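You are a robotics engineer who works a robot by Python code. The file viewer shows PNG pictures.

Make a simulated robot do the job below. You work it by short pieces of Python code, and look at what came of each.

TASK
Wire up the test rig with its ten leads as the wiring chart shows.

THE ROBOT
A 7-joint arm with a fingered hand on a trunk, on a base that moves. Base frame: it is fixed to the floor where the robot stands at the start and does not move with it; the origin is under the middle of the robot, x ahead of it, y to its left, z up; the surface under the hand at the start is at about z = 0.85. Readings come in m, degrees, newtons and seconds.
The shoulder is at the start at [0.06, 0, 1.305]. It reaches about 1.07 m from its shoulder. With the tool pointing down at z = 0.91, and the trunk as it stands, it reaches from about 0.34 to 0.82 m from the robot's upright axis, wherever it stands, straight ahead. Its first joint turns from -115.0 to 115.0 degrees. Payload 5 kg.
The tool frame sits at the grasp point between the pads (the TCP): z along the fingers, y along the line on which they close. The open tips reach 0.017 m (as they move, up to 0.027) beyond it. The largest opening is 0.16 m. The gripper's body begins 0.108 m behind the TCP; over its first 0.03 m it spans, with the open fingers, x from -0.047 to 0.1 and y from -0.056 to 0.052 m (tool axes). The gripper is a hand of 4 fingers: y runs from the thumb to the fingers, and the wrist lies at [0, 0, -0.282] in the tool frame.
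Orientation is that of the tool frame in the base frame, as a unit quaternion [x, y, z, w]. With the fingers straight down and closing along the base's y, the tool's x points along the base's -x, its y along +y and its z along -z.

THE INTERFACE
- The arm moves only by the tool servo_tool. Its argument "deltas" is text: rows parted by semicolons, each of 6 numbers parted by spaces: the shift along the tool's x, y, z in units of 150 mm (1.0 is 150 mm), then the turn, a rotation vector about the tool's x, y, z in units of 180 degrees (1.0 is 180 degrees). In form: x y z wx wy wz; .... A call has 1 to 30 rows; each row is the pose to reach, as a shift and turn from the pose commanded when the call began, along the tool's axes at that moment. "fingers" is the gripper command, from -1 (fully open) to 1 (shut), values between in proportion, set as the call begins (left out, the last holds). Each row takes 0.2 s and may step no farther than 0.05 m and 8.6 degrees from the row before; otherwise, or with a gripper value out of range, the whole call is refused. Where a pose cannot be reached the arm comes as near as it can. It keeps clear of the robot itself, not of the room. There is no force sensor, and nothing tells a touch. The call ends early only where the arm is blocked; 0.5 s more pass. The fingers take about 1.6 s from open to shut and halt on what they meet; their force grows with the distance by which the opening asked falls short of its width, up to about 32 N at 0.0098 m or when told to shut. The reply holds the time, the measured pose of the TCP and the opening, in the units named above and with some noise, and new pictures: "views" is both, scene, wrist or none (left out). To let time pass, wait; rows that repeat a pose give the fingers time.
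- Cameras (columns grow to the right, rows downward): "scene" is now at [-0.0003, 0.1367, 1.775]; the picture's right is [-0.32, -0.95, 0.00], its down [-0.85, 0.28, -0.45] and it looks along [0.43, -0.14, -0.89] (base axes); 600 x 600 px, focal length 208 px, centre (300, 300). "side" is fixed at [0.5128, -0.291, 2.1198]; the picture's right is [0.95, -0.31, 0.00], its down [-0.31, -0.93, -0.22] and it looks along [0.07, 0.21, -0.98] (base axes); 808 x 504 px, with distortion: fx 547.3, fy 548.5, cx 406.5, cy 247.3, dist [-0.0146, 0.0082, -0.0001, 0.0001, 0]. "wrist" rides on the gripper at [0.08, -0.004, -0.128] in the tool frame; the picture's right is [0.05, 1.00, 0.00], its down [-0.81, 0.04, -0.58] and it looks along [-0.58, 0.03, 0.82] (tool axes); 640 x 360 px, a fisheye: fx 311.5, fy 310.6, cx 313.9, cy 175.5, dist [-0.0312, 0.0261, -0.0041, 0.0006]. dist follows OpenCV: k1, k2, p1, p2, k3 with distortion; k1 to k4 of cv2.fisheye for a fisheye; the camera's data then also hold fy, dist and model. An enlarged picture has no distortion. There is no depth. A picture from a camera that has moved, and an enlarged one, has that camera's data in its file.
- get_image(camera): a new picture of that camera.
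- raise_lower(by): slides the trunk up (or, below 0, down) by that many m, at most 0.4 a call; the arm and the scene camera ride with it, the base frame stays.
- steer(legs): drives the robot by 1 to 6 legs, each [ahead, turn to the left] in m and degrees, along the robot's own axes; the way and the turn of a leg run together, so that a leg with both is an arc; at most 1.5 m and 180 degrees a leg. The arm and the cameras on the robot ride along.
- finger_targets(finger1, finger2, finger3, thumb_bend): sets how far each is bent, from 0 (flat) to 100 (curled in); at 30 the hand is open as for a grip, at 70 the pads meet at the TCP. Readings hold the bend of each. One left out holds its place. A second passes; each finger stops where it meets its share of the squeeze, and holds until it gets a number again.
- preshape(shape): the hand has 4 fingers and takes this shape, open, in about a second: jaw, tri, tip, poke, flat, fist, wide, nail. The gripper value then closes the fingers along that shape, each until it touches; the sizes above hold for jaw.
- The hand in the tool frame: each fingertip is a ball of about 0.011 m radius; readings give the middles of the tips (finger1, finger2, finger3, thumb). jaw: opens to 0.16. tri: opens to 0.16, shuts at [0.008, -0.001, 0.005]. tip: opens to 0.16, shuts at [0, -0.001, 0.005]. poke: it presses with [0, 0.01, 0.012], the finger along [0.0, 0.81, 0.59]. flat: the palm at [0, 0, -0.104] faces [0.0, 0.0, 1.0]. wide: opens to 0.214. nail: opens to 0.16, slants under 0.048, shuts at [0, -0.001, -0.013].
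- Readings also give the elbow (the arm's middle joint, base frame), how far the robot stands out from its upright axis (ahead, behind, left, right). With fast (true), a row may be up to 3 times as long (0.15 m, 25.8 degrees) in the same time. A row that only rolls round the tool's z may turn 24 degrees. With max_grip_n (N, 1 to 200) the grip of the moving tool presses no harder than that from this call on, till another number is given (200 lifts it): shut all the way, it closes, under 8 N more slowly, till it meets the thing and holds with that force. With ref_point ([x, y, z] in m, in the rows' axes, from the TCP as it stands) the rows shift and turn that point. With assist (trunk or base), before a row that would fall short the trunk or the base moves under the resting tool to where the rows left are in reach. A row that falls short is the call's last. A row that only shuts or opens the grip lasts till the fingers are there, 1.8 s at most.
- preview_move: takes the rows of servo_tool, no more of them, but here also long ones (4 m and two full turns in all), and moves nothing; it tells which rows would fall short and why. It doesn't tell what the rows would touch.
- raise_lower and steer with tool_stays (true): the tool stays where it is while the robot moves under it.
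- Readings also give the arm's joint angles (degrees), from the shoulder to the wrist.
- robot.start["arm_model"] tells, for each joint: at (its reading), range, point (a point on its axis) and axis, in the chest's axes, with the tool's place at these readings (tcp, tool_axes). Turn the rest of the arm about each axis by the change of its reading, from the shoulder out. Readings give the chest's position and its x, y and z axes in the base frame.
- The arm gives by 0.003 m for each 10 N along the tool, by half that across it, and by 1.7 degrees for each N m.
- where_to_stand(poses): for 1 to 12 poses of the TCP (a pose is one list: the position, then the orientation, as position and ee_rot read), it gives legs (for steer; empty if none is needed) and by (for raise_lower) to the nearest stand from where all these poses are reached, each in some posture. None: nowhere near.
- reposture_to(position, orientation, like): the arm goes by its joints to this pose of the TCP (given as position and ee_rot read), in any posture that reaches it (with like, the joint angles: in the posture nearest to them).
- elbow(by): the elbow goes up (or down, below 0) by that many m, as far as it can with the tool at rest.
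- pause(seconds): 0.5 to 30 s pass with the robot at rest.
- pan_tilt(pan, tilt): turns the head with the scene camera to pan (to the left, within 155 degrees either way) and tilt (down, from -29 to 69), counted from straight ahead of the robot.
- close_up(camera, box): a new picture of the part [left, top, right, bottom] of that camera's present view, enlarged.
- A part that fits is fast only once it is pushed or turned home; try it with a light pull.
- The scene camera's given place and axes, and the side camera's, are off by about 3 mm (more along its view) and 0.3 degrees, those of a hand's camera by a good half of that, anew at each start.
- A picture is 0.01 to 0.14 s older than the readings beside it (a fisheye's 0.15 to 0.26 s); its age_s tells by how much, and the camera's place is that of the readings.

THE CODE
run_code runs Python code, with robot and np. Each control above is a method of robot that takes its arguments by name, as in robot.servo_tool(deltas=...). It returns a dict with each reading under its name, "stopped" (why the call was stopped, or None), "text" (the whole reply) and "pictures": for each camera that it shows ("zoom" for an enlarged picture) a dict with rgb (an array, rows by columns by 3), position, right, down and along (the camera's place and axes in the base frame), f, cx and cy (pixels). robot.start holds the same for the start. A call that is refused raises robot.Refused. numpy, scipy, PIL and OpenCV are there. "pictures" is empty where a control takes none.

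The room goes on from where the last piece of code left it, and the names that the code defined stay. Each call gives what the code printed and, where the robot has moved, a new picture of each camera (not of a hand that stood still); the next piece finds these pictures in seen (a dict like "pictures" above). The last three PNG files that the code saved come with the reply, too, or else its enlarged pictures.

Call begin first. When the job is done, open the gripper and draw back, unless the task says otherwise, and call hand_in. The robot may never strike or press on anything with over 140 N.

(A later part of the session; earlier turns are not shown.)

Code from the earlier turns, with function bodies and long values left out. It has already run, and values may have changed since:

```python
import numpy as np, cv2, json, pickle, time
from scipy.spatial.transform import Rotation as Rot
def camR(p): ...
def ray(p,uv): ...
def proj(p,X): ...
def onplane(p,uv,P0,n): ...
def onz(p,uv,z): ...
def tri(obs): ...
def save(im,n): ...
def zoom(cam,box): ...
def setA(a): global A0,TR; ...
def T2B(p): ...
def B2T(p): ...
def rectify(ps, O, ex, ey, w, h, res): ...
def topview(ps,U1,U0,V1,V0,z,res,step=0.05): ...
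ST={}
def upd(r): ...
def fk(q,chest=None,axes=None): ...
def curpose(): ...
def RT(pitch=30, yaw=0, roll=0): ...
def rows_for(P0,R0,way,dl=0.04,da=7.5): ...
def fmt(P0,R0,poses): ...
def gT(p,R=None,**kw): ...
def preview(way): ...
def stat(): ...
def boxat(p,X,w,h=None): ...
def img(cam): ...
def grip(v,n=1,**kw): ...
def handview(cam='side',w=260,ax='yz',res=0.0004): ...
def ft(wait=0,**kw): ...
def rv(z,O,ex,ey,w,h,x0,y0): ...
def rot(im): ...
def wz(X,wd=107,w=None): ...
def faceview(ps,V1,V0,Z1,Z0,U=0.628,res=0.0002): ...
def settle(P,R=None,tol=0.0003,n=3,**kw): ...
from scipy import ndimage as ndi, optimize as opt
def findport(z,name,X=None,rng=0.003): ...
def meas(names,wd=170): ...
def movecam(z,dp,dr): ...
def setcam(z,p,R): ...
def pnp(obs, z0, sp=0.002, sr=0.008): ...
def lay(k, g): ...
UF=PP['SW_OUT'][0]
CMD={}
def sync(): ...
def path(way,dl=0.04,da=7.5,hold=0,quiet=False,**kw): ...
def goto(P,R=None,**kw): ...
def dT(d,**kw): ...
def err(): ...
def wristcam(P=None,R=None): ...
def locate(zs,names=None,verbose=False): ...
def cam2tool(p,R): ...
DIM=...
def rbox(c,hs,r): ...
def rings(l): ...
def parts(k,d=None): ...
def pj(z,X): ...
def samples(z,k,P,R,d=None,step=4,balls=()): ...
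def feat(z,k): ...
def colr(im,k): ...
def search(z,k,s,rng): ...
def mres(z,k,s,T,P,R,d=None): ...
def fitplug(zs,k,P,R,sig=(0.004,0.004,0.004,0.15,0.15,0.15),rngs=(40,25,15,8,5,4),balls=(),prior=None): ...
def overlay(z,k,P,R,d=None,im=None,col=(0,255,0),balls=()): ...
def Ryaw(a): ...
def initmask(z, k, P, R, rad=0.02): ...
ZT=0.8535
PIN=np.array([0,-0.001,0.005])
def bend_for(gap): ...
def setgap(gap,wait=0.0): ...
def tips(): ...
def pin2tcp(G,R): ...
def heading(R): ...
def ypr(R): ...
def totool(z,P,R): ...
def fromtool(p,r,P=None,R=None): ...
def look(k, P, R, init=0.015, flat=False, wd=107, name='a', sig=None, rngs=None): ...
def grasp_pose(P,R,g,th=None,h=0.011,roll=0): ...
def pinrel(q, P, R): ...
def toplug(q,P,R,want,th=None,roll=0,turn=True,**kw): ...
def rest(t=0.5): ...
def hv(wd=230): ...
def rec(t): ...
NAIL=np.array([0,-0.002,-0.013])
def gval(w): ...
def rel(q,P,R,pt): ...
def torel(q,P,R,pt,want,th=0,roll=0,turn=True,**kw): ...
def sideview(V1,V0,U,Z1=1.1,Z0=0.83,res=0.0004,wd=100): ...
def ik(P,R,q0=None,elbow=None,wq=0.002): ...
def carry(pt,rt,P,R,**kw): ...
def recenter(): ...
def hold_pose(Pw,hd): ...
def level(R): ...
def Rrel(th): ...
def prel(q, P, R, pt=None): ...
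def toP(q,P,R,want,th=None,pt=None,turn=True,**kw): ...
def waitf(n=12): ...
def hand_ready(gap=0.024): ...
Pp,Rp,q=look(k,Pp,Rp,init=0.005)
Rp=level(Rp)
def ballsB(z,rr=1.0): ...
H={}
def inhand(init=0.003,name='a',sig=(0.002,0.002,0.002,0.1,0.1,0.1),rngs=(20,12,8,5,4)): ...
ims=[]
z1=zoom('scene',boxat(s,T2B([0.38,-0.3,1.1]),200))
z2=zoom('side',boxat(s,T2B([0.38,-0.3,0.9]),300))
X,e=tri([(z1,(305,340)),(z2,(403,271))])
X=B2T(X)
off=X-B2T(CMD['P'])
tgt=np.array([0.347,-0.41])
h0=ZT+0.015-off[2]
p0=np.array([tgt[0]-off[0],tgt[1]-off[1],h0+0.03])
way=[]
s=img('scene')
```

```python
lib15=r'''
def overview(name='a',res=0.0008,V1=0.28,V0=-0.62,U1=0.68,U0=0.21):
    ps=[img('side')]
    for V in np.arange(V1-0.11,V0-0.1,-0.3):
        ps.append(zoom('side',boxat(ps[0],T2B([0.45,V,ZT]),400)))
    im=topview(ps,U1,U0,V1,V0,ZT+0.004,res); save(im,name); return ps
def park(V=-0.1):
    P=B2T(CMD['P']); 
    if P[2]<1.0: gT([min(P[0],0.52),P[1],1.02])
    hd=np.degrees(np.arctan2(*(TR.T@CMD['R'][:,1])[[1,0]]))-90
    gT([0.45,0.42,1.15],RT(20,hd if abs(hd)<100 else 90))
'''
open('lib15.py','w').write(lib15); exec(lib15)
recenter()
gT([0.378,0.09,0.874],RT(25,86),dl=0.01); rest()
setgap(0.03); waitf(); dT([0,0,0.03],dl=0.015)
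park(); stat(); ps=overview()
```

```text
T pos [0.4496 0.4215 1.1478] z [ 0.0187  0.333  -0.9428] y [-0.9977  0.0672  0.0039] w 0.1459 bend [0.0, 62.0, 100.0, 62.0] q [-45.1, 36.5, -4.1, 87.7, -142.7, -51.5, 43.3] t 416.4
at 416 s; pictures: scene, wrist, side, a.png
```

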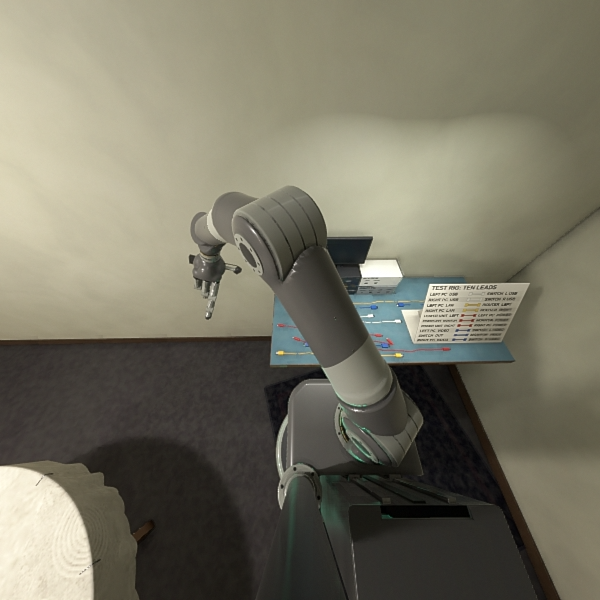

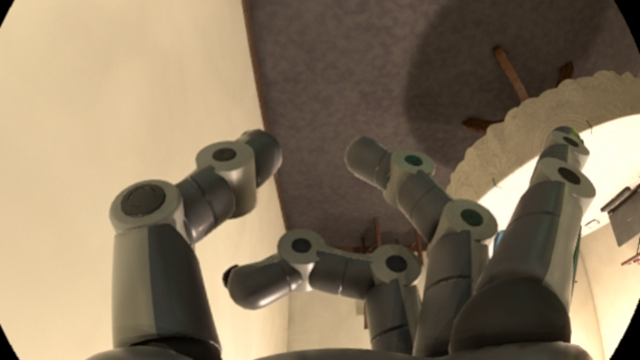

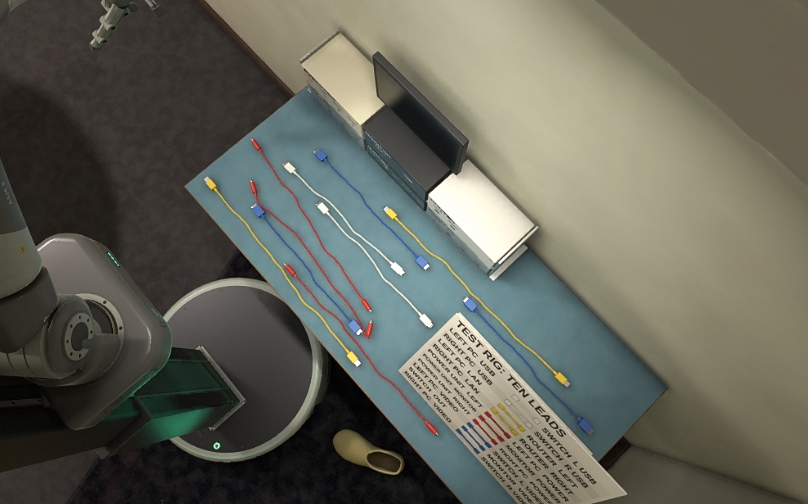

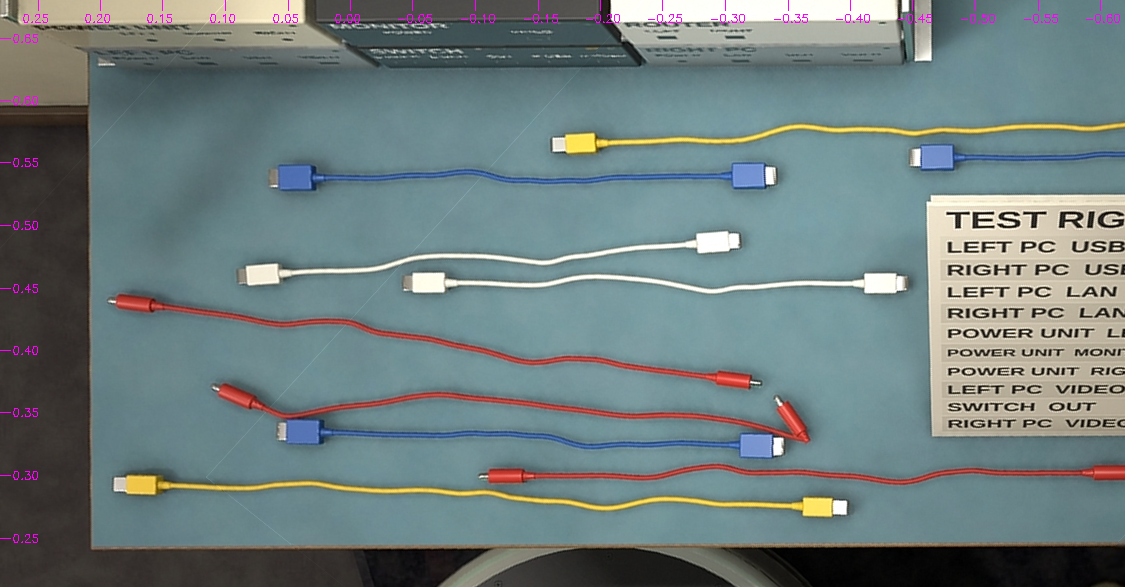

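```python
lib16=r'''
FL=Rot.from_euler('z',180,degrees=True).as_matrix()
def nail_ready(k):
    upd(robot.servo_tool(deltas='0 0 0 0 0 0',max_grip_n=200))
    upd(robot.preshape(shape='nail')); waitf(); grip(gval(DIM[k]['W']/1000+0.010)); waitf()
def nailpick(k,X,hd,g=13,flip=False,lift=0.016,init=0.012,stop=False,roll=0,hover=0.03):
    P=T2B([X[0],X[1],ZT+DIM[k]['H']/2000-0.001]); R=Ryaw(hd); fl=180 if flip else 0
    Rh=RT(0,hd+fl,roll); G=P-R[:,0]*g/1000; G[2]=ZT+0.012+hover
    recenter(); path([(G-Rh@NAIL+[0,0,0.04],Rh),(G-Rh@NAIL,Rh)]); rest(); recenter()
    P,R,q=look(k,P,R,flat=True,init=init); print(rel(q,P,R,NAIL))
    if q['inl']<0.6: raise RuntimeError('bad fit')
    def to(h,turn):
        d=(np.array([-g,0,h-DIM[k]['H']/2])-rel(q,P,R,NAIL))/1000; hd=heading(R)
        Gn=CMD['P']+CMD['R']@NAIL+Ryaw(hd)@d; Rn=CMD['R']
        if turn: Rn=RT(0,hd+fl,roll)@cam2tool(q['z']['position'],camR(q['z']))[1].T@CMD['R']
        goto(Gn-Rn@NAIL,Rn,hold=1,dl=0.015); rest()
    to(DIM[k]['H']+13,True); P,R,q=look(k,P,R,flat=True,init=0.004); print(rel(q,P,R,NAIL))
    if stop: return P,R,q
    to(14,False); P,R,q=look(k,P,R,flat=True,init=0.004); print(rel(q,P,R,NAIL))
    to(9.8,False); P,R,q=look(k,P,R,flat=True,init=0.004); print(rel(q,P,R,NAIL),'h',rel(q,P,R,NAIL)[2]+DIM[k]['H']/2,ST['fingertips']); im0=q['im']
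    grip(gval(max(0.002,DIM[k]['W']/1000-0.011)),n=3,max_grip_n=8); waitf(); print(ST['gripper_width'],ST['bend'])
    P,R,q=look(k,P,R,init=0.004); print(rel(q,P,R,NAIL))
    H['k']=k; H['pt'],H['rt']=totool(q['z'],P,R)
    dT([0,0,lift],dl=0.008); rest(); q=inhand(init=0.008); print(rel(q,H['P'],H['R'],NAIL),ST['gripper_width'])
    save(np.hstack([im0,q['im']]),'a')
'''
open('lib16.py','w').write(lib16); exec(lib16)
nail_ready('B')
gT([0.5,0.1,1.05],RT(0,90))
nailpick('B',(0.539,0.056),90); stat()
```

```text
plug B T [0.5395 0.0541 0.8595] ypr [89.9  0.2 -0.3] inl 0.97 n 297 sd [0.06 0.03 0.09 0.24 0.2  0.07]
[-14.2541   0.5491  34.5099]
plug B T [0.5408 0.0557 0.8593] ypr [89.9  0.1 -0.2] inl 0.96 n 292 sd [0.06 0.03 0.09 0.22 0.2  0.07]
[-13.8106   0.2874  18.898 ]
plug B T [0.5397 0.0557 0.8591] ypr [89.9 -0.5 -0.3] inl 0.85 n 274 sd [0.05 0.02 0.07 0.2  0.25 0.06]
[-12.4722   1.1068   8.6908]
plug B T [0.5397 0.0553 0.8596] ypr [90.  -0.7 -0.3] inl 0.84 n 273 sd [0.05 0.02 0.06 0.18 0.22 0.06]
[-14.2973  -0.4929   4.8345] h 9.984548607449474 [[0.0295, 0.1248, -0.0148], [-0.0008, 0.0251, -0.012], [-0.0291, 0.124, -0.0143], [0.0008, -0.028, -0.0145]]
0.0143 [13.0, 73.0, 10.0, 56.0]
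plug B T [0.5385 0.0564 0.861 ] ypr [90.  -1.1  5.8] inl 0.72 n 187 sd [0.07 0.03 0.08 0.19 0.29 0.08]
[-14.544    0.4031   5.2117]
plug B T [0.5421 0.0572 0.8746] ypr [89.9 -1.5  4.8] inl 0.72 n 187 sd [0.08 0.03 0.09 0.2  0.3  0.08]
   in hand [-14.7375   0.4286 -12.84  ] [ 0.3 -1.6 -4.7] t 435.2
[-14.377    0.4638   4.8661] 0.0143
T pos [0.539  0.0444 0.8666] z [-0.0034 -0.0022 -1.    ] y [-1.     -0.002   0.0034] w 0.0143 bend [24.0, 73.0, 15.0, 56.0] q [-27.3, 61.1, -18.8, 93.9, -137.6, -35.7, -3.1] t 435.2
at 435 s; pictures: scene, wrist, side, a.png
```

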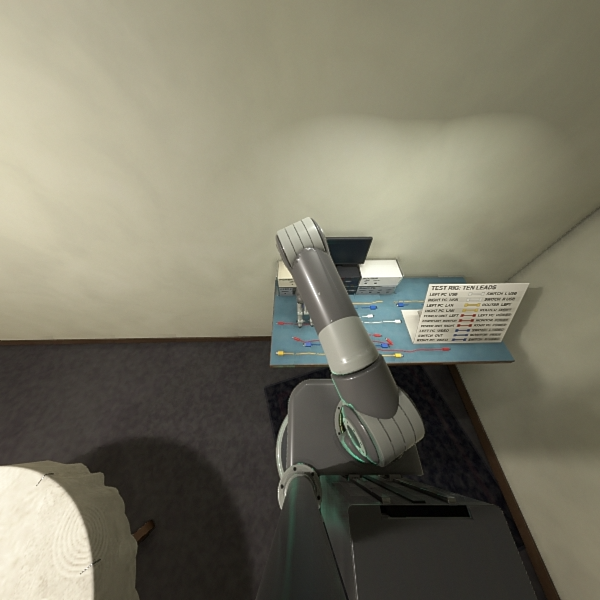

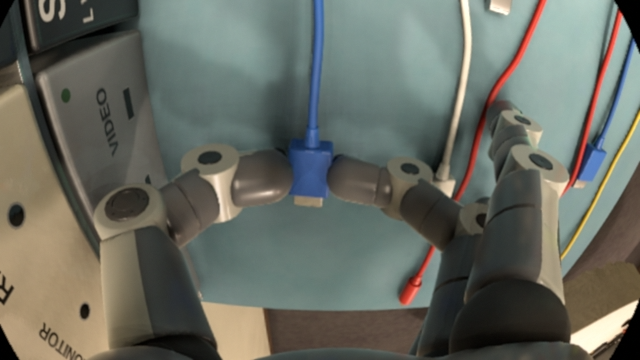

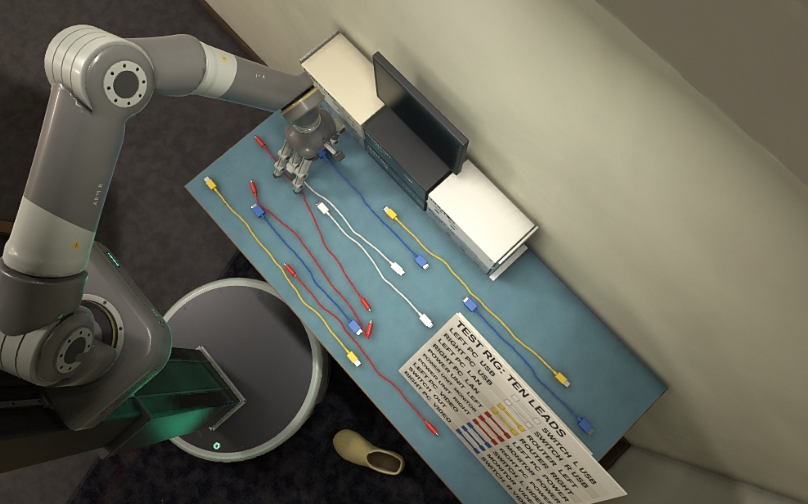

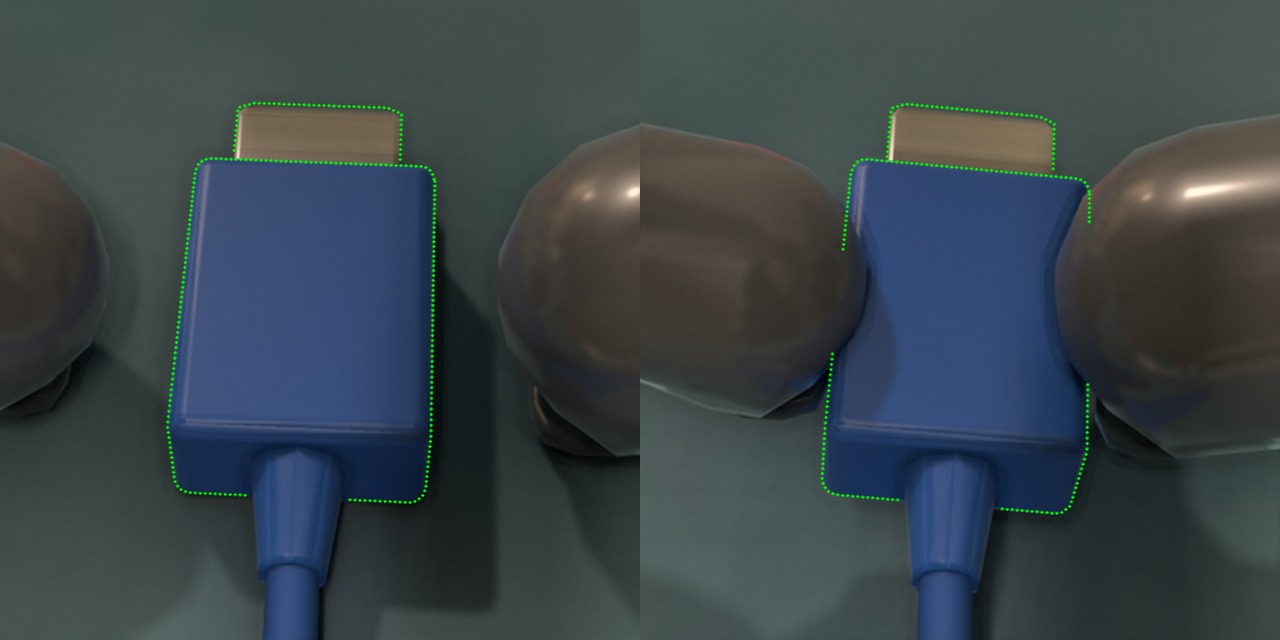

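```python
lib17=r'''
VE=0.2115
def Rplug(hd,pitch=0,roll=0): return TR@Rot.from_euler('ZYX',[hd,pitch,roll],degrees=True).as_matrix()
def hp(P,R):
    Rn=R@H['rt'].T; return P-Rn@H['pt'],Rn
def edge_pose(k,E,hd,pitch=14,over=0.004,up=0.001):
    # plug pose with its sleeve resting on the edge point E (table frame u,v), the body beyond it
    R=Rplug(hd,pitch); return T2B([E[0],E[1],ZT-0.001])+R@[DIM[k]['L']/1000+over,0,0.003+up],R
def release_nail(k,up=0.05):
    grip(gval(DIM[k]['W']/1000+0.016),n=3,max_grip_n=200); waitf(); dT([0,0,up],dl=0.02)
'''
open('lib17.py','w').write(lib17); exec(lib17)
dT([0,0,0.022],dl=0.01)
Pe,Re=edge_pose('B',(0.53,VE),90)
path([hp(Pe+T2B([0,0,0.04]),Rplug(90,0))],dl=0.015); rest(); recenter()
path([hp(Pe+T2B([0,0,0.012]),Re)],dl=0.01,da=4); rest(); recenter(); print(ST['fingertips'])
path([hp(Pe,Re)],dl=0.01); rest(); print(err()); inhand()
release_nail('B'); rest()
Pp,Rp,q=look('B',Pe,Re,init=0.015,sig=(0.006,0.006,0.006,0.2,0.3,0.2))
```

```text
[[0.031, 0.0989, 0.0029], [-0.0003, 0.0153, -0.0133], [-0.0301, 0.1075, -0.0022], [-0.0002, -0.0213, -0.0145]]
(array([1.7811, 0.2318, 9.4675]), array([-1.0975,  2.3981,  0.1541]))
plug B T [0.5329 0.241  0.8587] ypr [90.9 14.4  2.8] inl 0.72 n 189 sd [0.07 0.03 0.08 0.2  0.3  0.08]
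   in hand [-14.9836   0.3895 -12.6208] [ 0.3 -2.2 -4.9] t 442.7
plug B T [0.5341 0.2431 0.851 ] ypr [92.6 15.1  3. ] inl 0.94 n 286 sd [0.11 0.02 0.16 0.25 0.23 0.08]
at 452 s; pictures: scene, wrist, side, a.png
```

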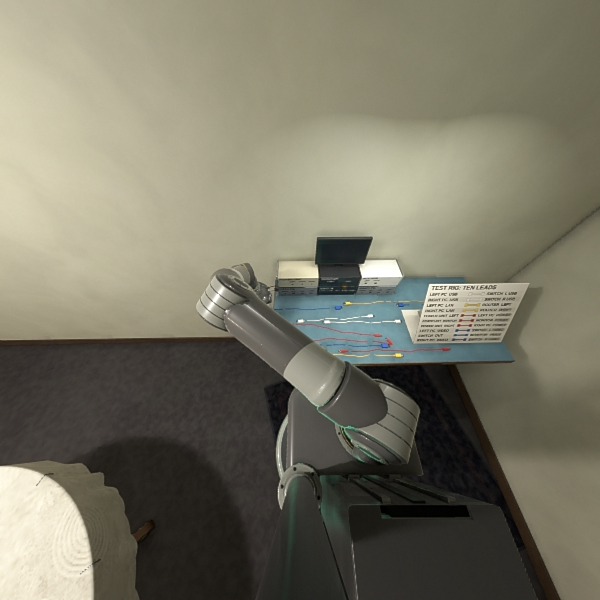

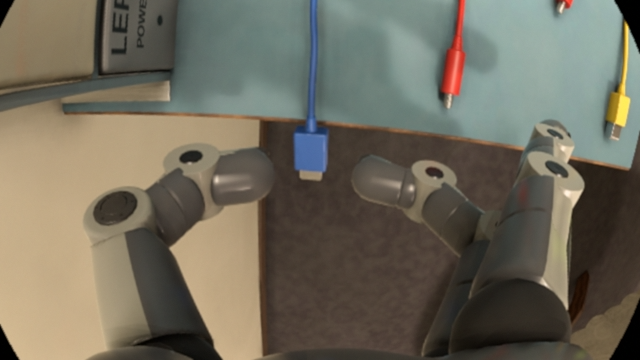

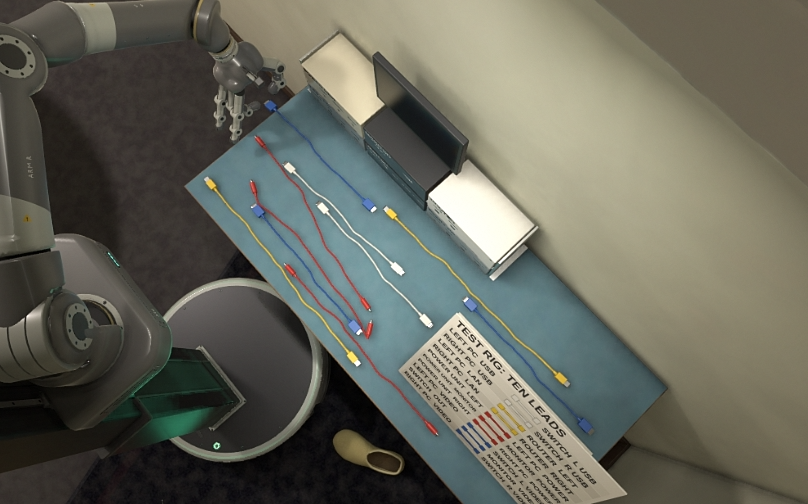

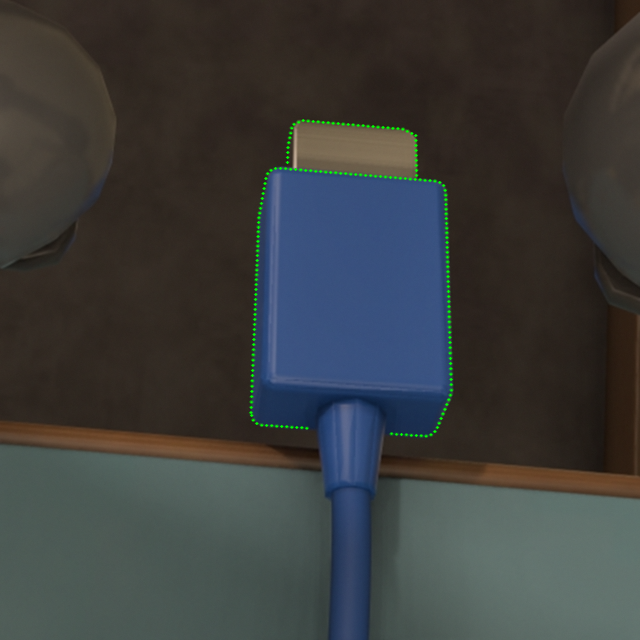

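```python
lib18=r'''
def lowest(P,R):
    out=[]
    for f in np.array(ST['fingertips']):
        X=B2T(P+R@f); on=(X[0]>0.235)&(X[1]<VE+0.008)
        out.append(round((X[2]-0.0115-ZT)*1000,1) if on else None)
    return out
def truecam(zs,verbose=False):
    r=locate(zs,verbose=verbose); return r
def portzooms(V,wd=200,Z=0.915,dv=(0.05,-0.05)):
    return [wz(T2B([UF,V+d,Z]),wd) for d in dv]
'''
open('lib18.py','w').write(lib18); exec(lib18)
dT([0,0,0.05]); hand_ready(0.05); recenter()
gT([0.5,0.0,1.02],RT(33,0)); stat(); print(B2T(ST['elbow']))
CAL={'Y':[],'B':[],'W':[]}
PLc={'Y':([0.566,-0.172,0.859],92),'B':([0.541,-0.142,0.858],-90),'W':([0.487,-0.303,0.857],-86)}
for (p,pitch,yaw,ks) in [([0.56,-0.09,0.93],33,-25,'YB'),([0.56,-0.15,0.90],35,0,'YB'),([0.55,-0.15,0.96],15,0,'YB'),([0.56,-0.22,0.93],33,25,'YBW'),([0.52,-0.28,0.90],35,0,'W'),([0.52,-0.24,0.93],25,-25,'W'),([0.52,-0.32,0.93],20,15,'W')]:
    gT(p,RT(pitch,yaw)); rest(0.7); recenter()
    zs=portzooms(p[1]+0.15*np.tan(np.radians(yaw)),wd=260,Z=0.9,dv=(0.07,-0.07)); r=locate(zs)
    print(p,r[2:],B2T(r[0]-zs[0]['position'])*1000,np.degrees(camR(zs[0]).T@Rot.from_matrix(r[1]@camR(zs[0]).T).as_rotvec()))
    for k in ks:
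        X,hd=PLc[k]; z=wz(T2B(X)-Ryaw(hd)[:,0]*0.01,107); CAL[k].append(setcam(z,r[0],r[1]))
stat(); print(B2T(ST['elbow']))
save(np.vstack([np.hstack([cv2.resize(rot(z),(360,360),interpolation=cv2.INTER_AREA) for z in CAL[k]]) for k in CAL]),'a')
```

```text
hand [0.0, 57.0, 100.0, 57.0] (array([-0.0001,  0.0359,  0.0059]), array([ 0.0005, -0.0383,  0.0037]))
T pos [0.4981 0.0004 1.0203] z [ 0.5496  0.0054 -0.8354] y [-0.0015  1.      0.0055] w 0.1539 bend [0.0, 57.0, 100.0, 57.0] q [13.0, 33.9, 27.1, 135.2, -147.0, 30.7, 43.9] t 464.7
[ 0.2262 -0.1156  1.6096]
[0.56, -0.09, 0.93] (np.float64(0.3959441330927187), 10) [-0.5106  0.1448 -0.7997] [0.023  0.0145 0.0199]
[0.56, -0.15, 0.9] (np.float64(0.5030830187783499), 7) [-0.095   0.4987 -1.1425] [0.0773 0.0748 0.0045]
[0.55, -0.15, 0.96] (np.float64(0.39721967189600366), 10) [-0.4314  2.4679 -0.2173] [ 0.0513  0.0119 -0.0382]
[0.56, -0.22, 0.93] (np.float64(0.38457477617167357), 6) [-0.3225  1.1479  0.3404] [-0.0447  0.0681  0.0029]
[0.52, -0.28, 0.9] (np.float64(0.32470125266624167), 4) [-0.1928 -0.046  -0.432 ] [ 0.1108  0.0535 -0.0094]
[0.52, -0.24, 0.93] (np.float64(0.5549217535957394), 5) [-0.5905  1.9749  0.0332] [0.0884 0.0282 0.0384]
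[0.52, -0.32, 0.93] (np.float64(0.3616196655673714), 5) [ 0.072   0.0989 -1.2299] [0.2135 0.151  0.0215]
T pos [ 0.5189 -0.32    0.9284] z [ 0.3235  0.086  -0.9423] y [-0.2552  0.9669  0.0006] w 0.154 bend [0.0, 57.0, 100.0, 57.0] q [58.9, 56.8, 35.2, 106.5, -55.7, 18.6, -102.5] t 479.8
[ 0.1783 -0.3587  1.4931]
at 480 s; pictures: scene, wrist, side, a.png
```

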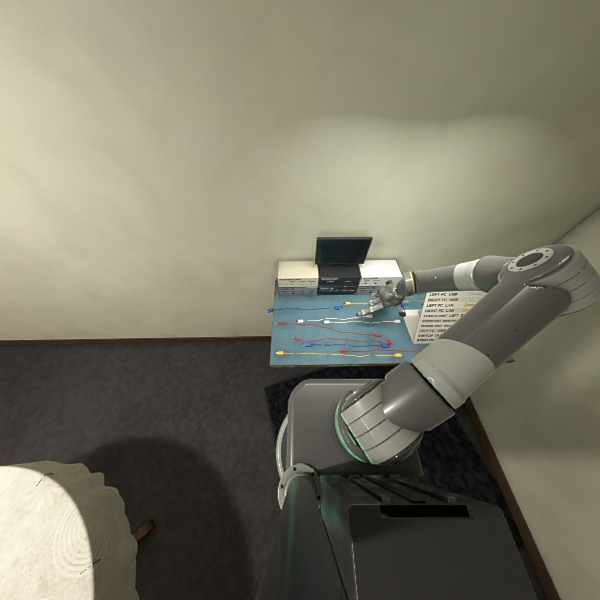

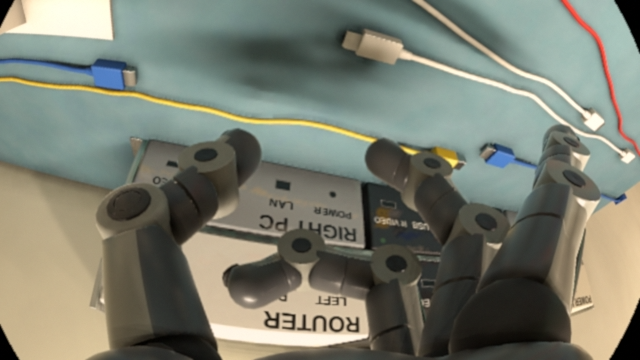

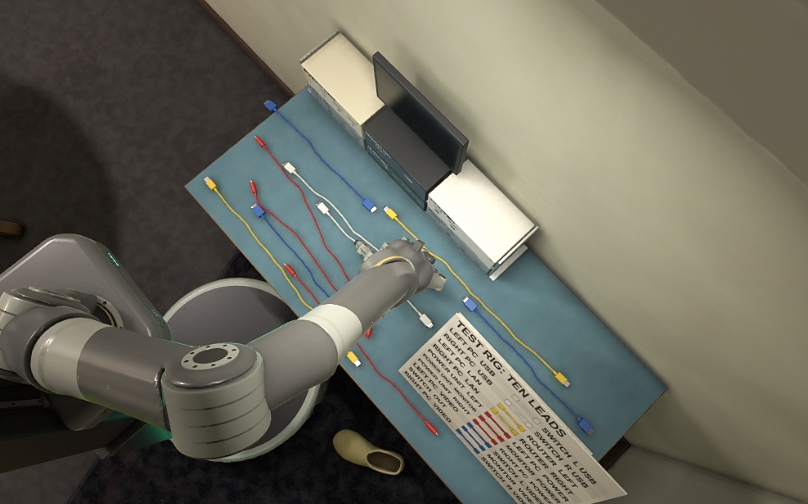

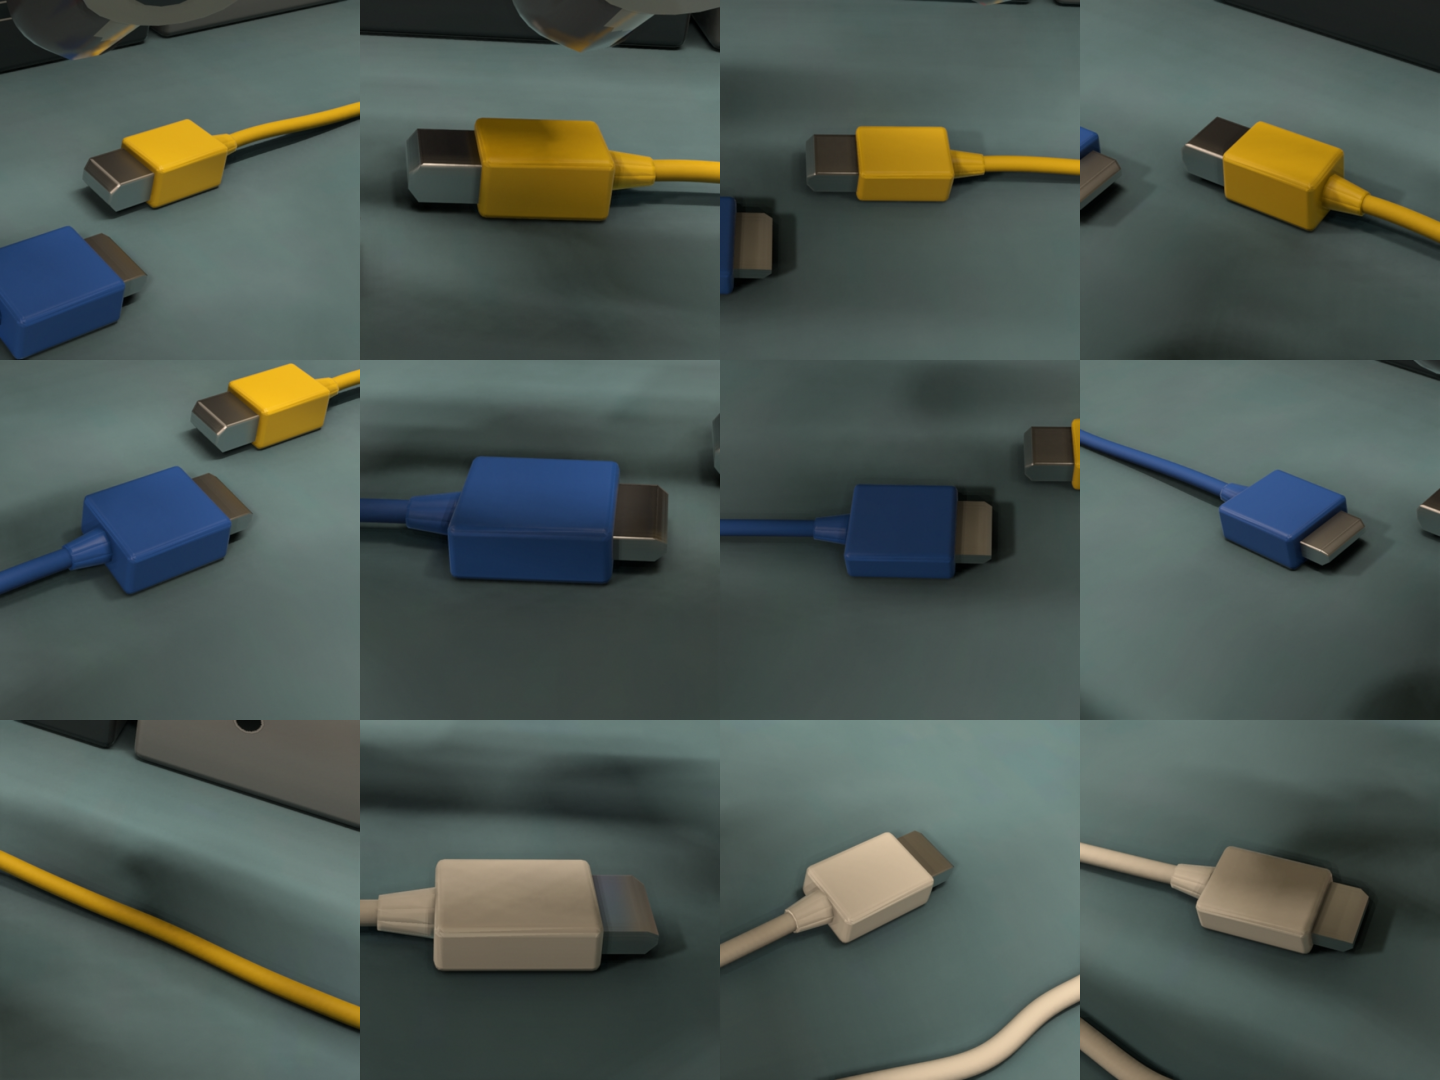

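```python
def parts(k,d=None):
    d=d or DIM[k]; L,W,Hh,l,w,h=[d[x] for x in 'LWHlwh']
    if k=='R':
        b=rings([(0,W/2-0.7),(-0.2,W/2-0.2),(-0.7,W/2),(-L+0.7,W/2),(-L+0.2,W/2-0.2),(-L,W/2-0.7)]); t=rings([(0,w/2),(l-1.6,w/2),(l,w/2-1.3)])
    else:
        b=rbox([-L/2,0,0],[L/2,W/2,Hh/2],d.get('r',1.2)); c=d.get('c',1.2)
        t=np.array([[x,sy*(w/2-e),sz*(h/2-e)] for x,e in((0,0),(l-d.get('cl',1.6),0),(l,c)) for sy in(-1,1) for sz in(-1,1)])
    r=rings([(-L,3.5),(-L-8,2.5)])
    return [b/1000,t/1000,r/1000]
CAL['W']=CAL['W'][1:]
rowsim=[]
for k in 'YBW':
    d0=dict(DIM[k],r=1.2,c=1.2,cl=1.6); X,hd=PLc[k]; R=Ryaw(hd); P=T2B(X); zs=CAL[k]
    Ps=[initmask(z,k,P,R,0.012) for z in zs]
    Pm,e=tri([(z,pj(z,p[None])[0]) for z,p in zip(zs,Ps)])
    keys=list('LWHlwh')+['r','c','cl']; n=len(zs)
    x=np.r_[np.zeros(6),[d0[a] for a in keys],np.zeros(3*n)]
    def un(x): return [Pm+x[:3]+x[15+3*i:18+3*i] for i in range(n)],R@Rot.from_rotvec(x[3:6]).as_matrix(),dict(zip(keys,x[6:15]))
    for rng in (16,10,6,4,3,3):
        Pp_,Rr,d=un(x); D=[]
        for z,p in zip(zs,Pp_):
            s=samples(z,k,p,Rr,d); D.append((s,*search(z,k,s,rng)))
        def f(x):
            Pp_,Rr,d=un(x); out=[]
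            for z,p,(s,T,w) in zip(zs,Pp_,D):
                r=mres(z,k,s,T,p,Rr,d)/max(0.6,rng/6); out.append(0.6*w*np.sign(r)*np.sqrt(np.log1p(r*r)))
            return np.concatenate(out+[x[15:]/0.00005,(x[6:15]-[d0[a] for a in keys])/0.5])
        x=opt.least_squares(f,x,x_scale=[1e-3]*3+[0.05]*3+[1]*9+[1e-3]*3*n,max_nfev=15).x
    Pp_,Rr,d=un(x); print(k,{a:round(float(b),2) for a,b in d.items()},B2T(Pm+x[:3]),np.degrees(x[3:6]),x[15:]*1000,'table',B2T(Pm+x[:3])[2]-d['H']/2000)
    rowsim.append(np.hstack([cv2.resize(rot(overlay(zs[j],k,Pp_[j],Rr,d)),(360,360),interpolation=cv2.INTER_AREA) for j in range(3)]))
    globals()['D_'+k]=d
save(np.vstack(rowsim),'a')
```

```text
Y {'L': 24.04, 'W': 14.98, 'H': 12.85, 'l': 12.94, 'w': 11.83, 'h': 7.9, 'r': 1.56, 'c': 2.16, 'cl': 1.86} [ 0.5661 -0.1725  0.8585] [0.0897 0.2913 0.3005] [ 0.0301 -0.0033  0.0377  0.0089 -0.0007  0.0174  0.0051  0.0382  0.0134 -0.0441 -0.0343 -0.0684] table 0.852109252555983
B {'L': 26.9, 'W': 19.83, 'H': 10.8, 'l': 9.07, 'w': 14.4, 'h': 3.81, 'r': 1.4, 'c': 0.96, 'cl': 1.82} [ 0.5431 -0.1424  0.8577] [0.0698 0.076  1.738 ] [ 0.0304  0.0153  0.0043  0.0062  0.0316  0.0409  0.0094 -0.0113  0.0012 -0.046  -0.0356 -0.0462] table 0.8522544405186601
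W {'L': 26.0, 'W': 16.0, 'H': 8.82, 'l': 8.52, 'w': 12.15, 'h': 4.49, 'r': 1.45, 'c': 0.71, 'cl': 1.58} [ 0.4887 -0.3017  0.8567] [-0.14    0.1165 -0.1093] [ 0.0353 -0.0524  0.0124 -0.0239  0.0224 -0.0395 -0.0114  0.0301  0.0272] table 0.8522819538078884
at 480 s; pictures: a.png
```

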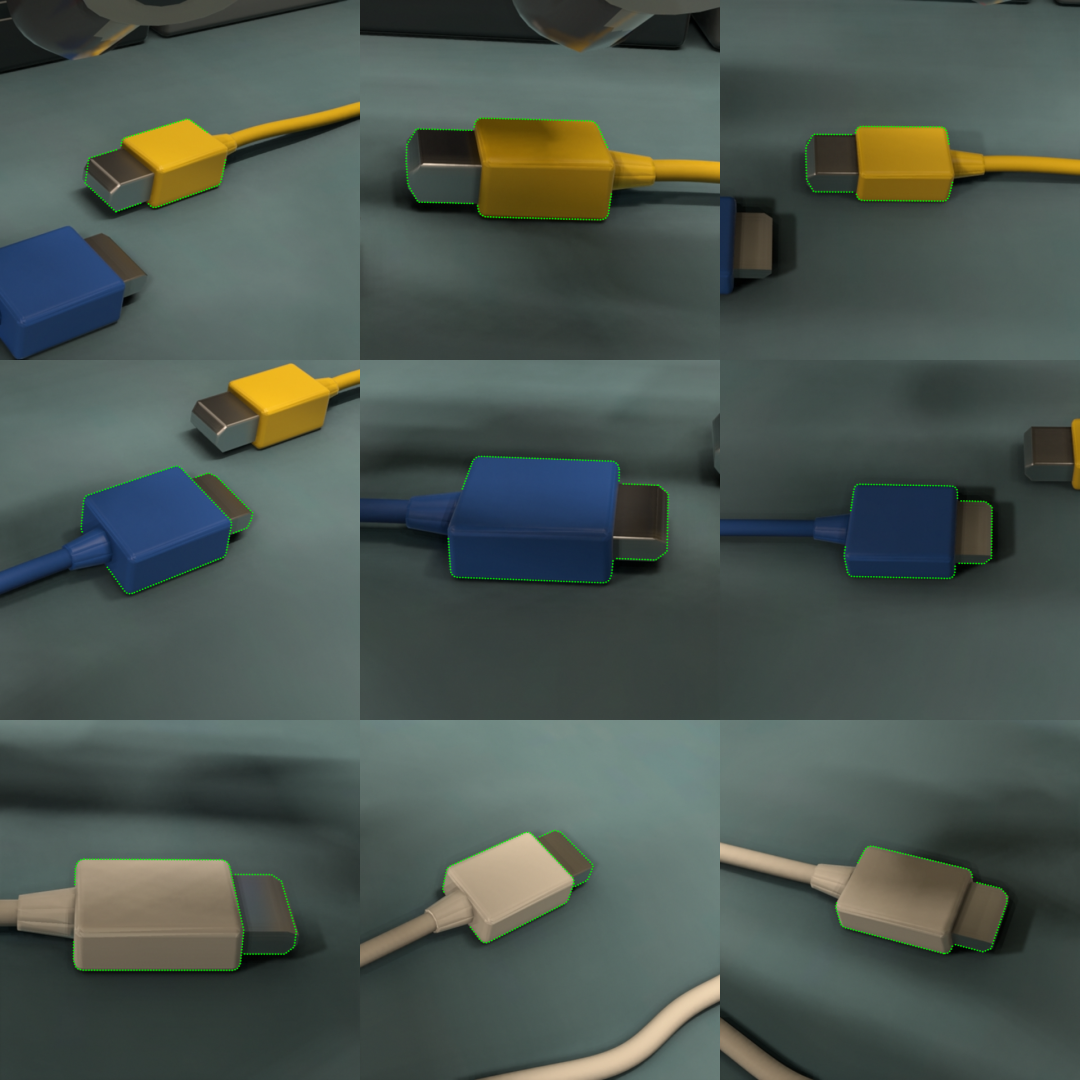

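```python
DIM['Y']=dict(L=24,W=14.95,H=12.85,l=13,w=11.8,h=8.0,r=1.5,c=1.8,cl=1.8)
DIM['B']=dict(L=26.9,W=19.85,H=10.85,l=9,w=14.1,h=4.3,r=1.5,c=1.0,cl=1.7)
DIM['W']=dict(L=26,W=16,H=8.87,l=8.7,w=12.1,h=4.5,r=1.5,c=0.9,cl=1.6)
DIM['R']=dict(L=27.9,W=11.95,H=11.95,l=9,w=5.2,h=5.2)
ZT=0.8522
def gP(p,R,**kw): return goto(T2B(p)-R@PIN,R,**kw)
dT([0,0,0.02]); setgap(0.005); Rn=RT(20,0)
gP([0.589,-0.184,ZT+0.06],Rn); rest(); recenter(); waitf()
gP([0.589,-0.184,ZT+0.03],Rn); rest()
def truepin(V=None):
    V=B2T(CMD['P'])[1] if V is None else V
    zs=portzooms(V,wd=260,Z=0.9,dv=(0.07,-0.07)); r=locate(zs); Pt,Rt=cam2tool(r[0],r[1]); return Pt,Rt,r
Pt,Rt,r=truepin(); print(B2T(Pt+Rt@PIN),r[2:]); CMD['P']=Pt
gP([0.589,-0.184,ZT+0.0165],Rn,dl=0.007); rest()
save(rot(img('wrist')),'b')
gP([0.548,-0.184,ZT+0.0165],Rn,dl=0.006); rest(); print(err())
gP([0.553,-0.184,ZT+0.06],Rn,dl=0.02); rest()
Pp,Rp,q=look('Y',T2B([0.535,-0.175,ZT+0.0065]),Ryaw(100),flat=True,init=0.025,wd=140,sig=(0.004,0.004,0.003,0.03,0.03,0.5))
```

```text
[ 0.5912 -0.182   0.8836] (np.float64(0.3505998868681686), 6)
(array([-2.4748,  0.5373, -2.0985]), array([-0.1659,  0.1282,  0.1265]))
plug Y T [ 0.5246 -0.1747  0.8592] ypr [99.  -0.2  0.2] inl 0.91 n 266 sd [0.03 0.12 0.19 0.82 0.59 0.37]
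at 490 s; pictures: scene, wrist, side, b.png, a.png
```

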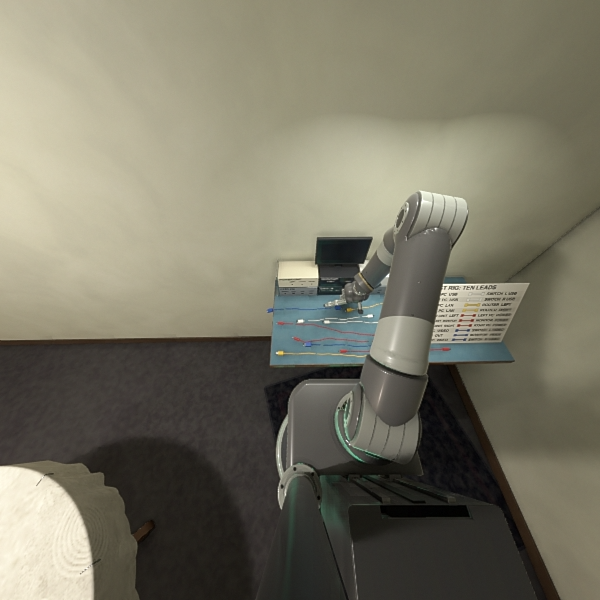

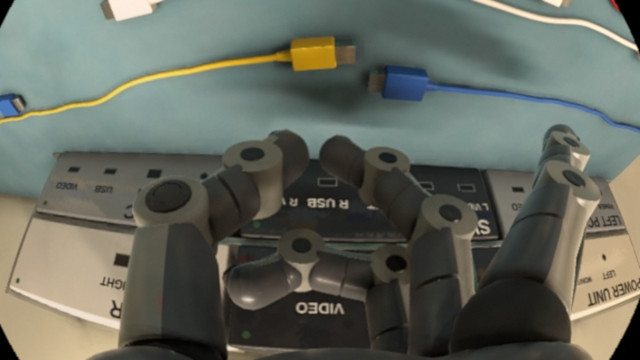

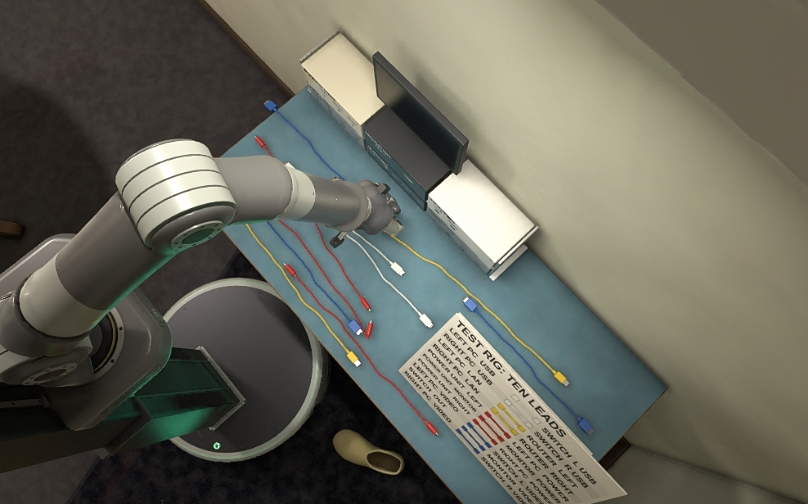

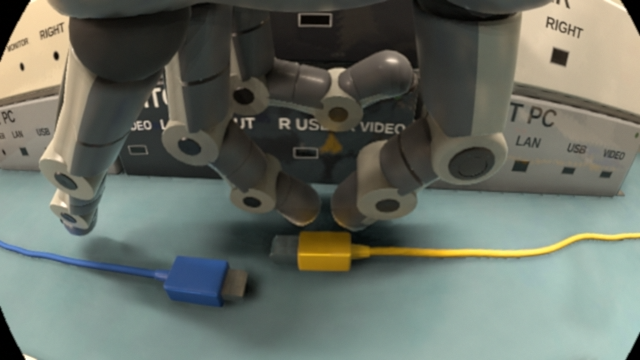

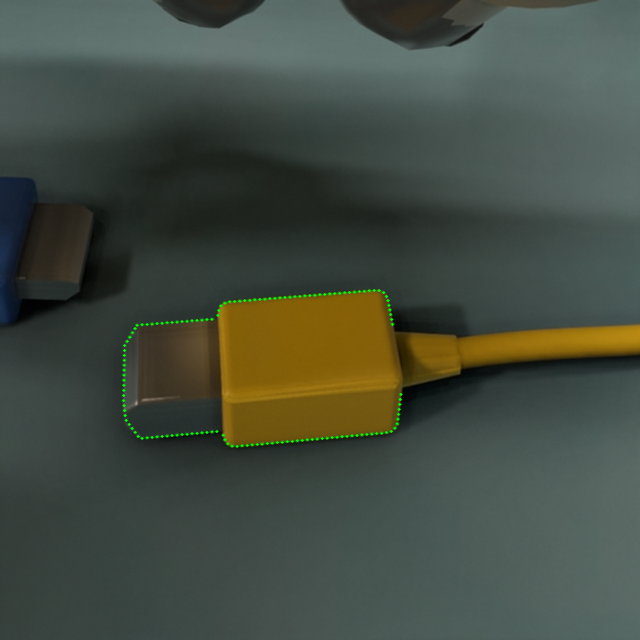

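```python
gT([0.5,-0.18,1.0],RT(0,60)); nail_ready('Y')
nailpick('Y',(0.5246,-0.1747),99,g=12,lift=0.03); stat(); print(B2T(ST['elbow']))
```

```text
plug Y T [ 0.5227 -0.174   0.8596] ypr [98.8  2.9 -0.2] inl 0.95 n 270 sd [0.07 0.02 0.11 0.19 0.19 0.06]
[-12.6349   0.0683  36.2132]
plug Y T [ 0.524  -0.1742  0.8588] ypr [98.9  1.9 -0.2] inl 0.97 n 273 sd [0.07 0.02 0.09 0.18 0.17 0.06]
[-12.5322  -0.3074  18.6078]
plug Y T [ 0.5243 -0.1746  0.8586] ypr [98.9  1.6 -0.2] inl 1.00 n 297 sd [0.06 0.02 0.08 0.16 0.14 0.06]
[-12.1716   0.455    7.6938]
plug Y T [ 0.5224 -0.1731  0.859 ] ypr [98.8  1.3 -0.3] inl 1.00 n 303 sd [0.06 0.02 0.07 0.16 0.13 0.06]
[-12.1407   0.3652   3.6692] h 10.094221346990992 [[0.0301, 0.1247, -0.0153], [0.0001, 0.023, -0.0116], [-0.03, 0.1248, -0.0148], [-0.0004, -0.0248, -0.0145]]
0.0103 [13.0, 73.0, 8.0, 58.0]
plug Y T [ 0.5202 -0.1779  0.8606] ypr [100.6   3.4  -1.3] inl 0.90 n 213 sd [0.11 0.02 0.12 0.23 0.21 0.07]
[-11.7387  -0.6154   3.6325]
plug Y T [ 0.523  -0.1752  0.8882] ypr [100.3   3.1  -2.7] inl 0.68 n 161 sd [0.13 0.03 0.13 0.22 0.19 0.09]
   in hand [-11.1272   1.1296 -14.849 ] [-1.2  3.1  2.9] t 510.0
[-11.9551  -0.6028   3.7356] 0.0103
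T pos [ 0.523  -0.1849  0.879 ] z [-0.0028  0.0004 -1.    ] y [-0.9875 -0.1575  0.0027] w 0.0103 bend [27.0, 73.0, 27.0, 58.0] q [40.6, 65.6, 39.1, 98.2, -74.2, 47.4, -169.5] t 510.0
[ 0.2783 -0.3004  1.437 ]
at 510 s; pictures: scene, wrist, side, a.png
```

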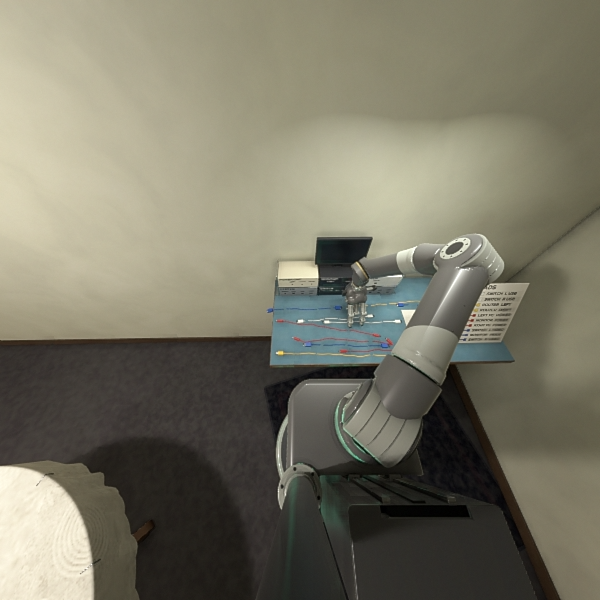

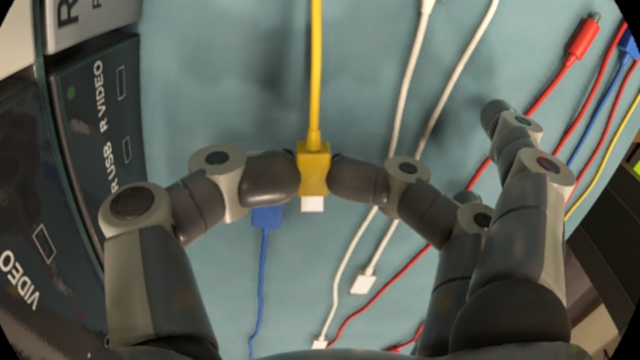

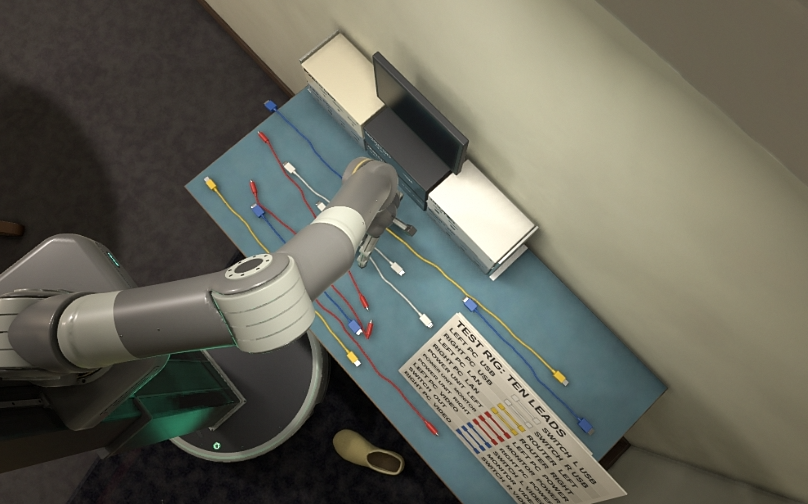

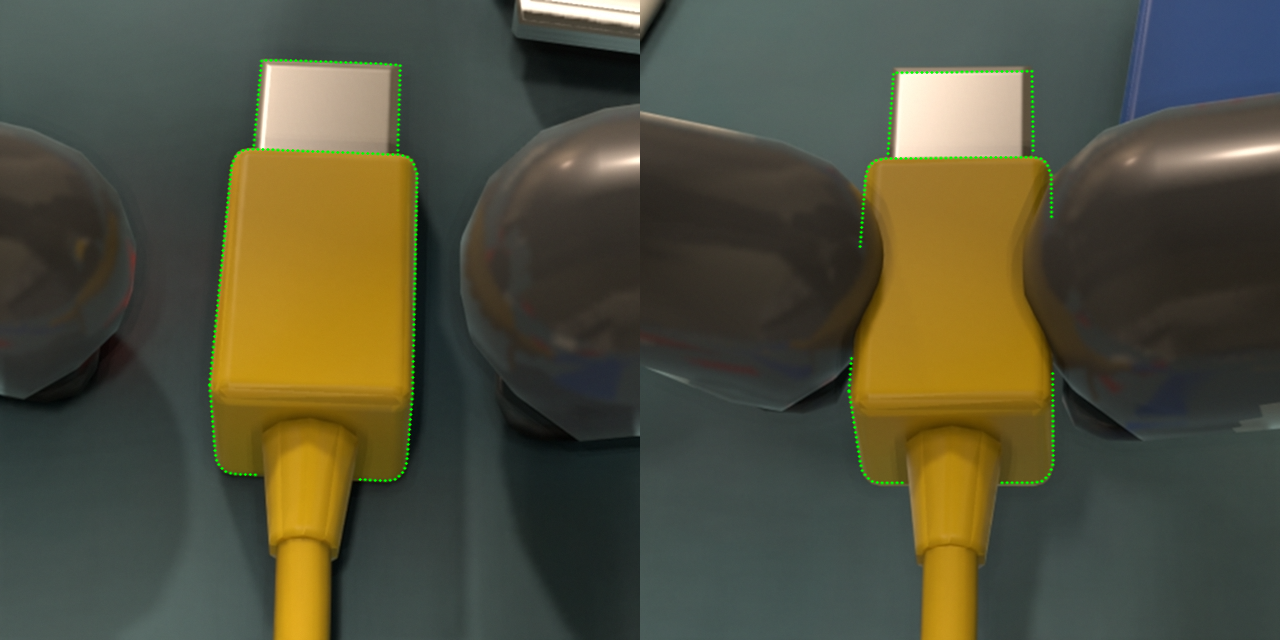

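```python
recenter()
way=[(T2B([0.53,-0.17,0.95]),RT(12,92)),(T2B([0.55,-0.16,1.06]),RT(28,90)),(T2B([0.565,-0.16,1.2]),RT(45,90)),(T2B([0.58,-0.17,1.35]),RT(60,90)),(T2B([0.58,-0.2,1.5]),RT(70,90))]
print(preview(way))
q0=ST['joint angles']
for P,R in way:
    q0,e,el=ik(P,R,q0); print(q0.round(),round(e,4),el)
```

```text
would fall short: row 1, 2, 3, 4, 5 (row 1: joint 7 at its end (1 is at the shoulder); short by 0.012 m and 2.0 degrees; another posture of the arm reaches the last pose; with assist the robot looks for a place from which the rows are in reach)
fingertips at the last pose, as now bent (base frame): [[0.525, 0.008, 1.47], [0.6, 0.036, 1.504], [0.516, 0.028, 1.526], [0.631, 0.048, 1.505]]
[  60.   78.   68.   99.  -90.   71. -172.] 0.0033 [ 0.2019 -0.3922  1.3744]
[  69.   85.   87.  100.  -90.   83. -172.] 0.0212 [ 0.159  -0.4225  1.3374]
[  70.   95.  108.   95.  -90.   99. -172.] 0.0371 [ 0.1515 -0.4266  1.2848]
[  62.  100.  129.   83.  -90.  112. -172.] 0.041 [ 0.1905 -0.4035  1.2654]
[  54.   95.  145.   68.  -90.  121. -172.] 0.042 [ 0.2266 -0.3811  1.3088]
at 510 s; pictures: scene, wrist, side
```

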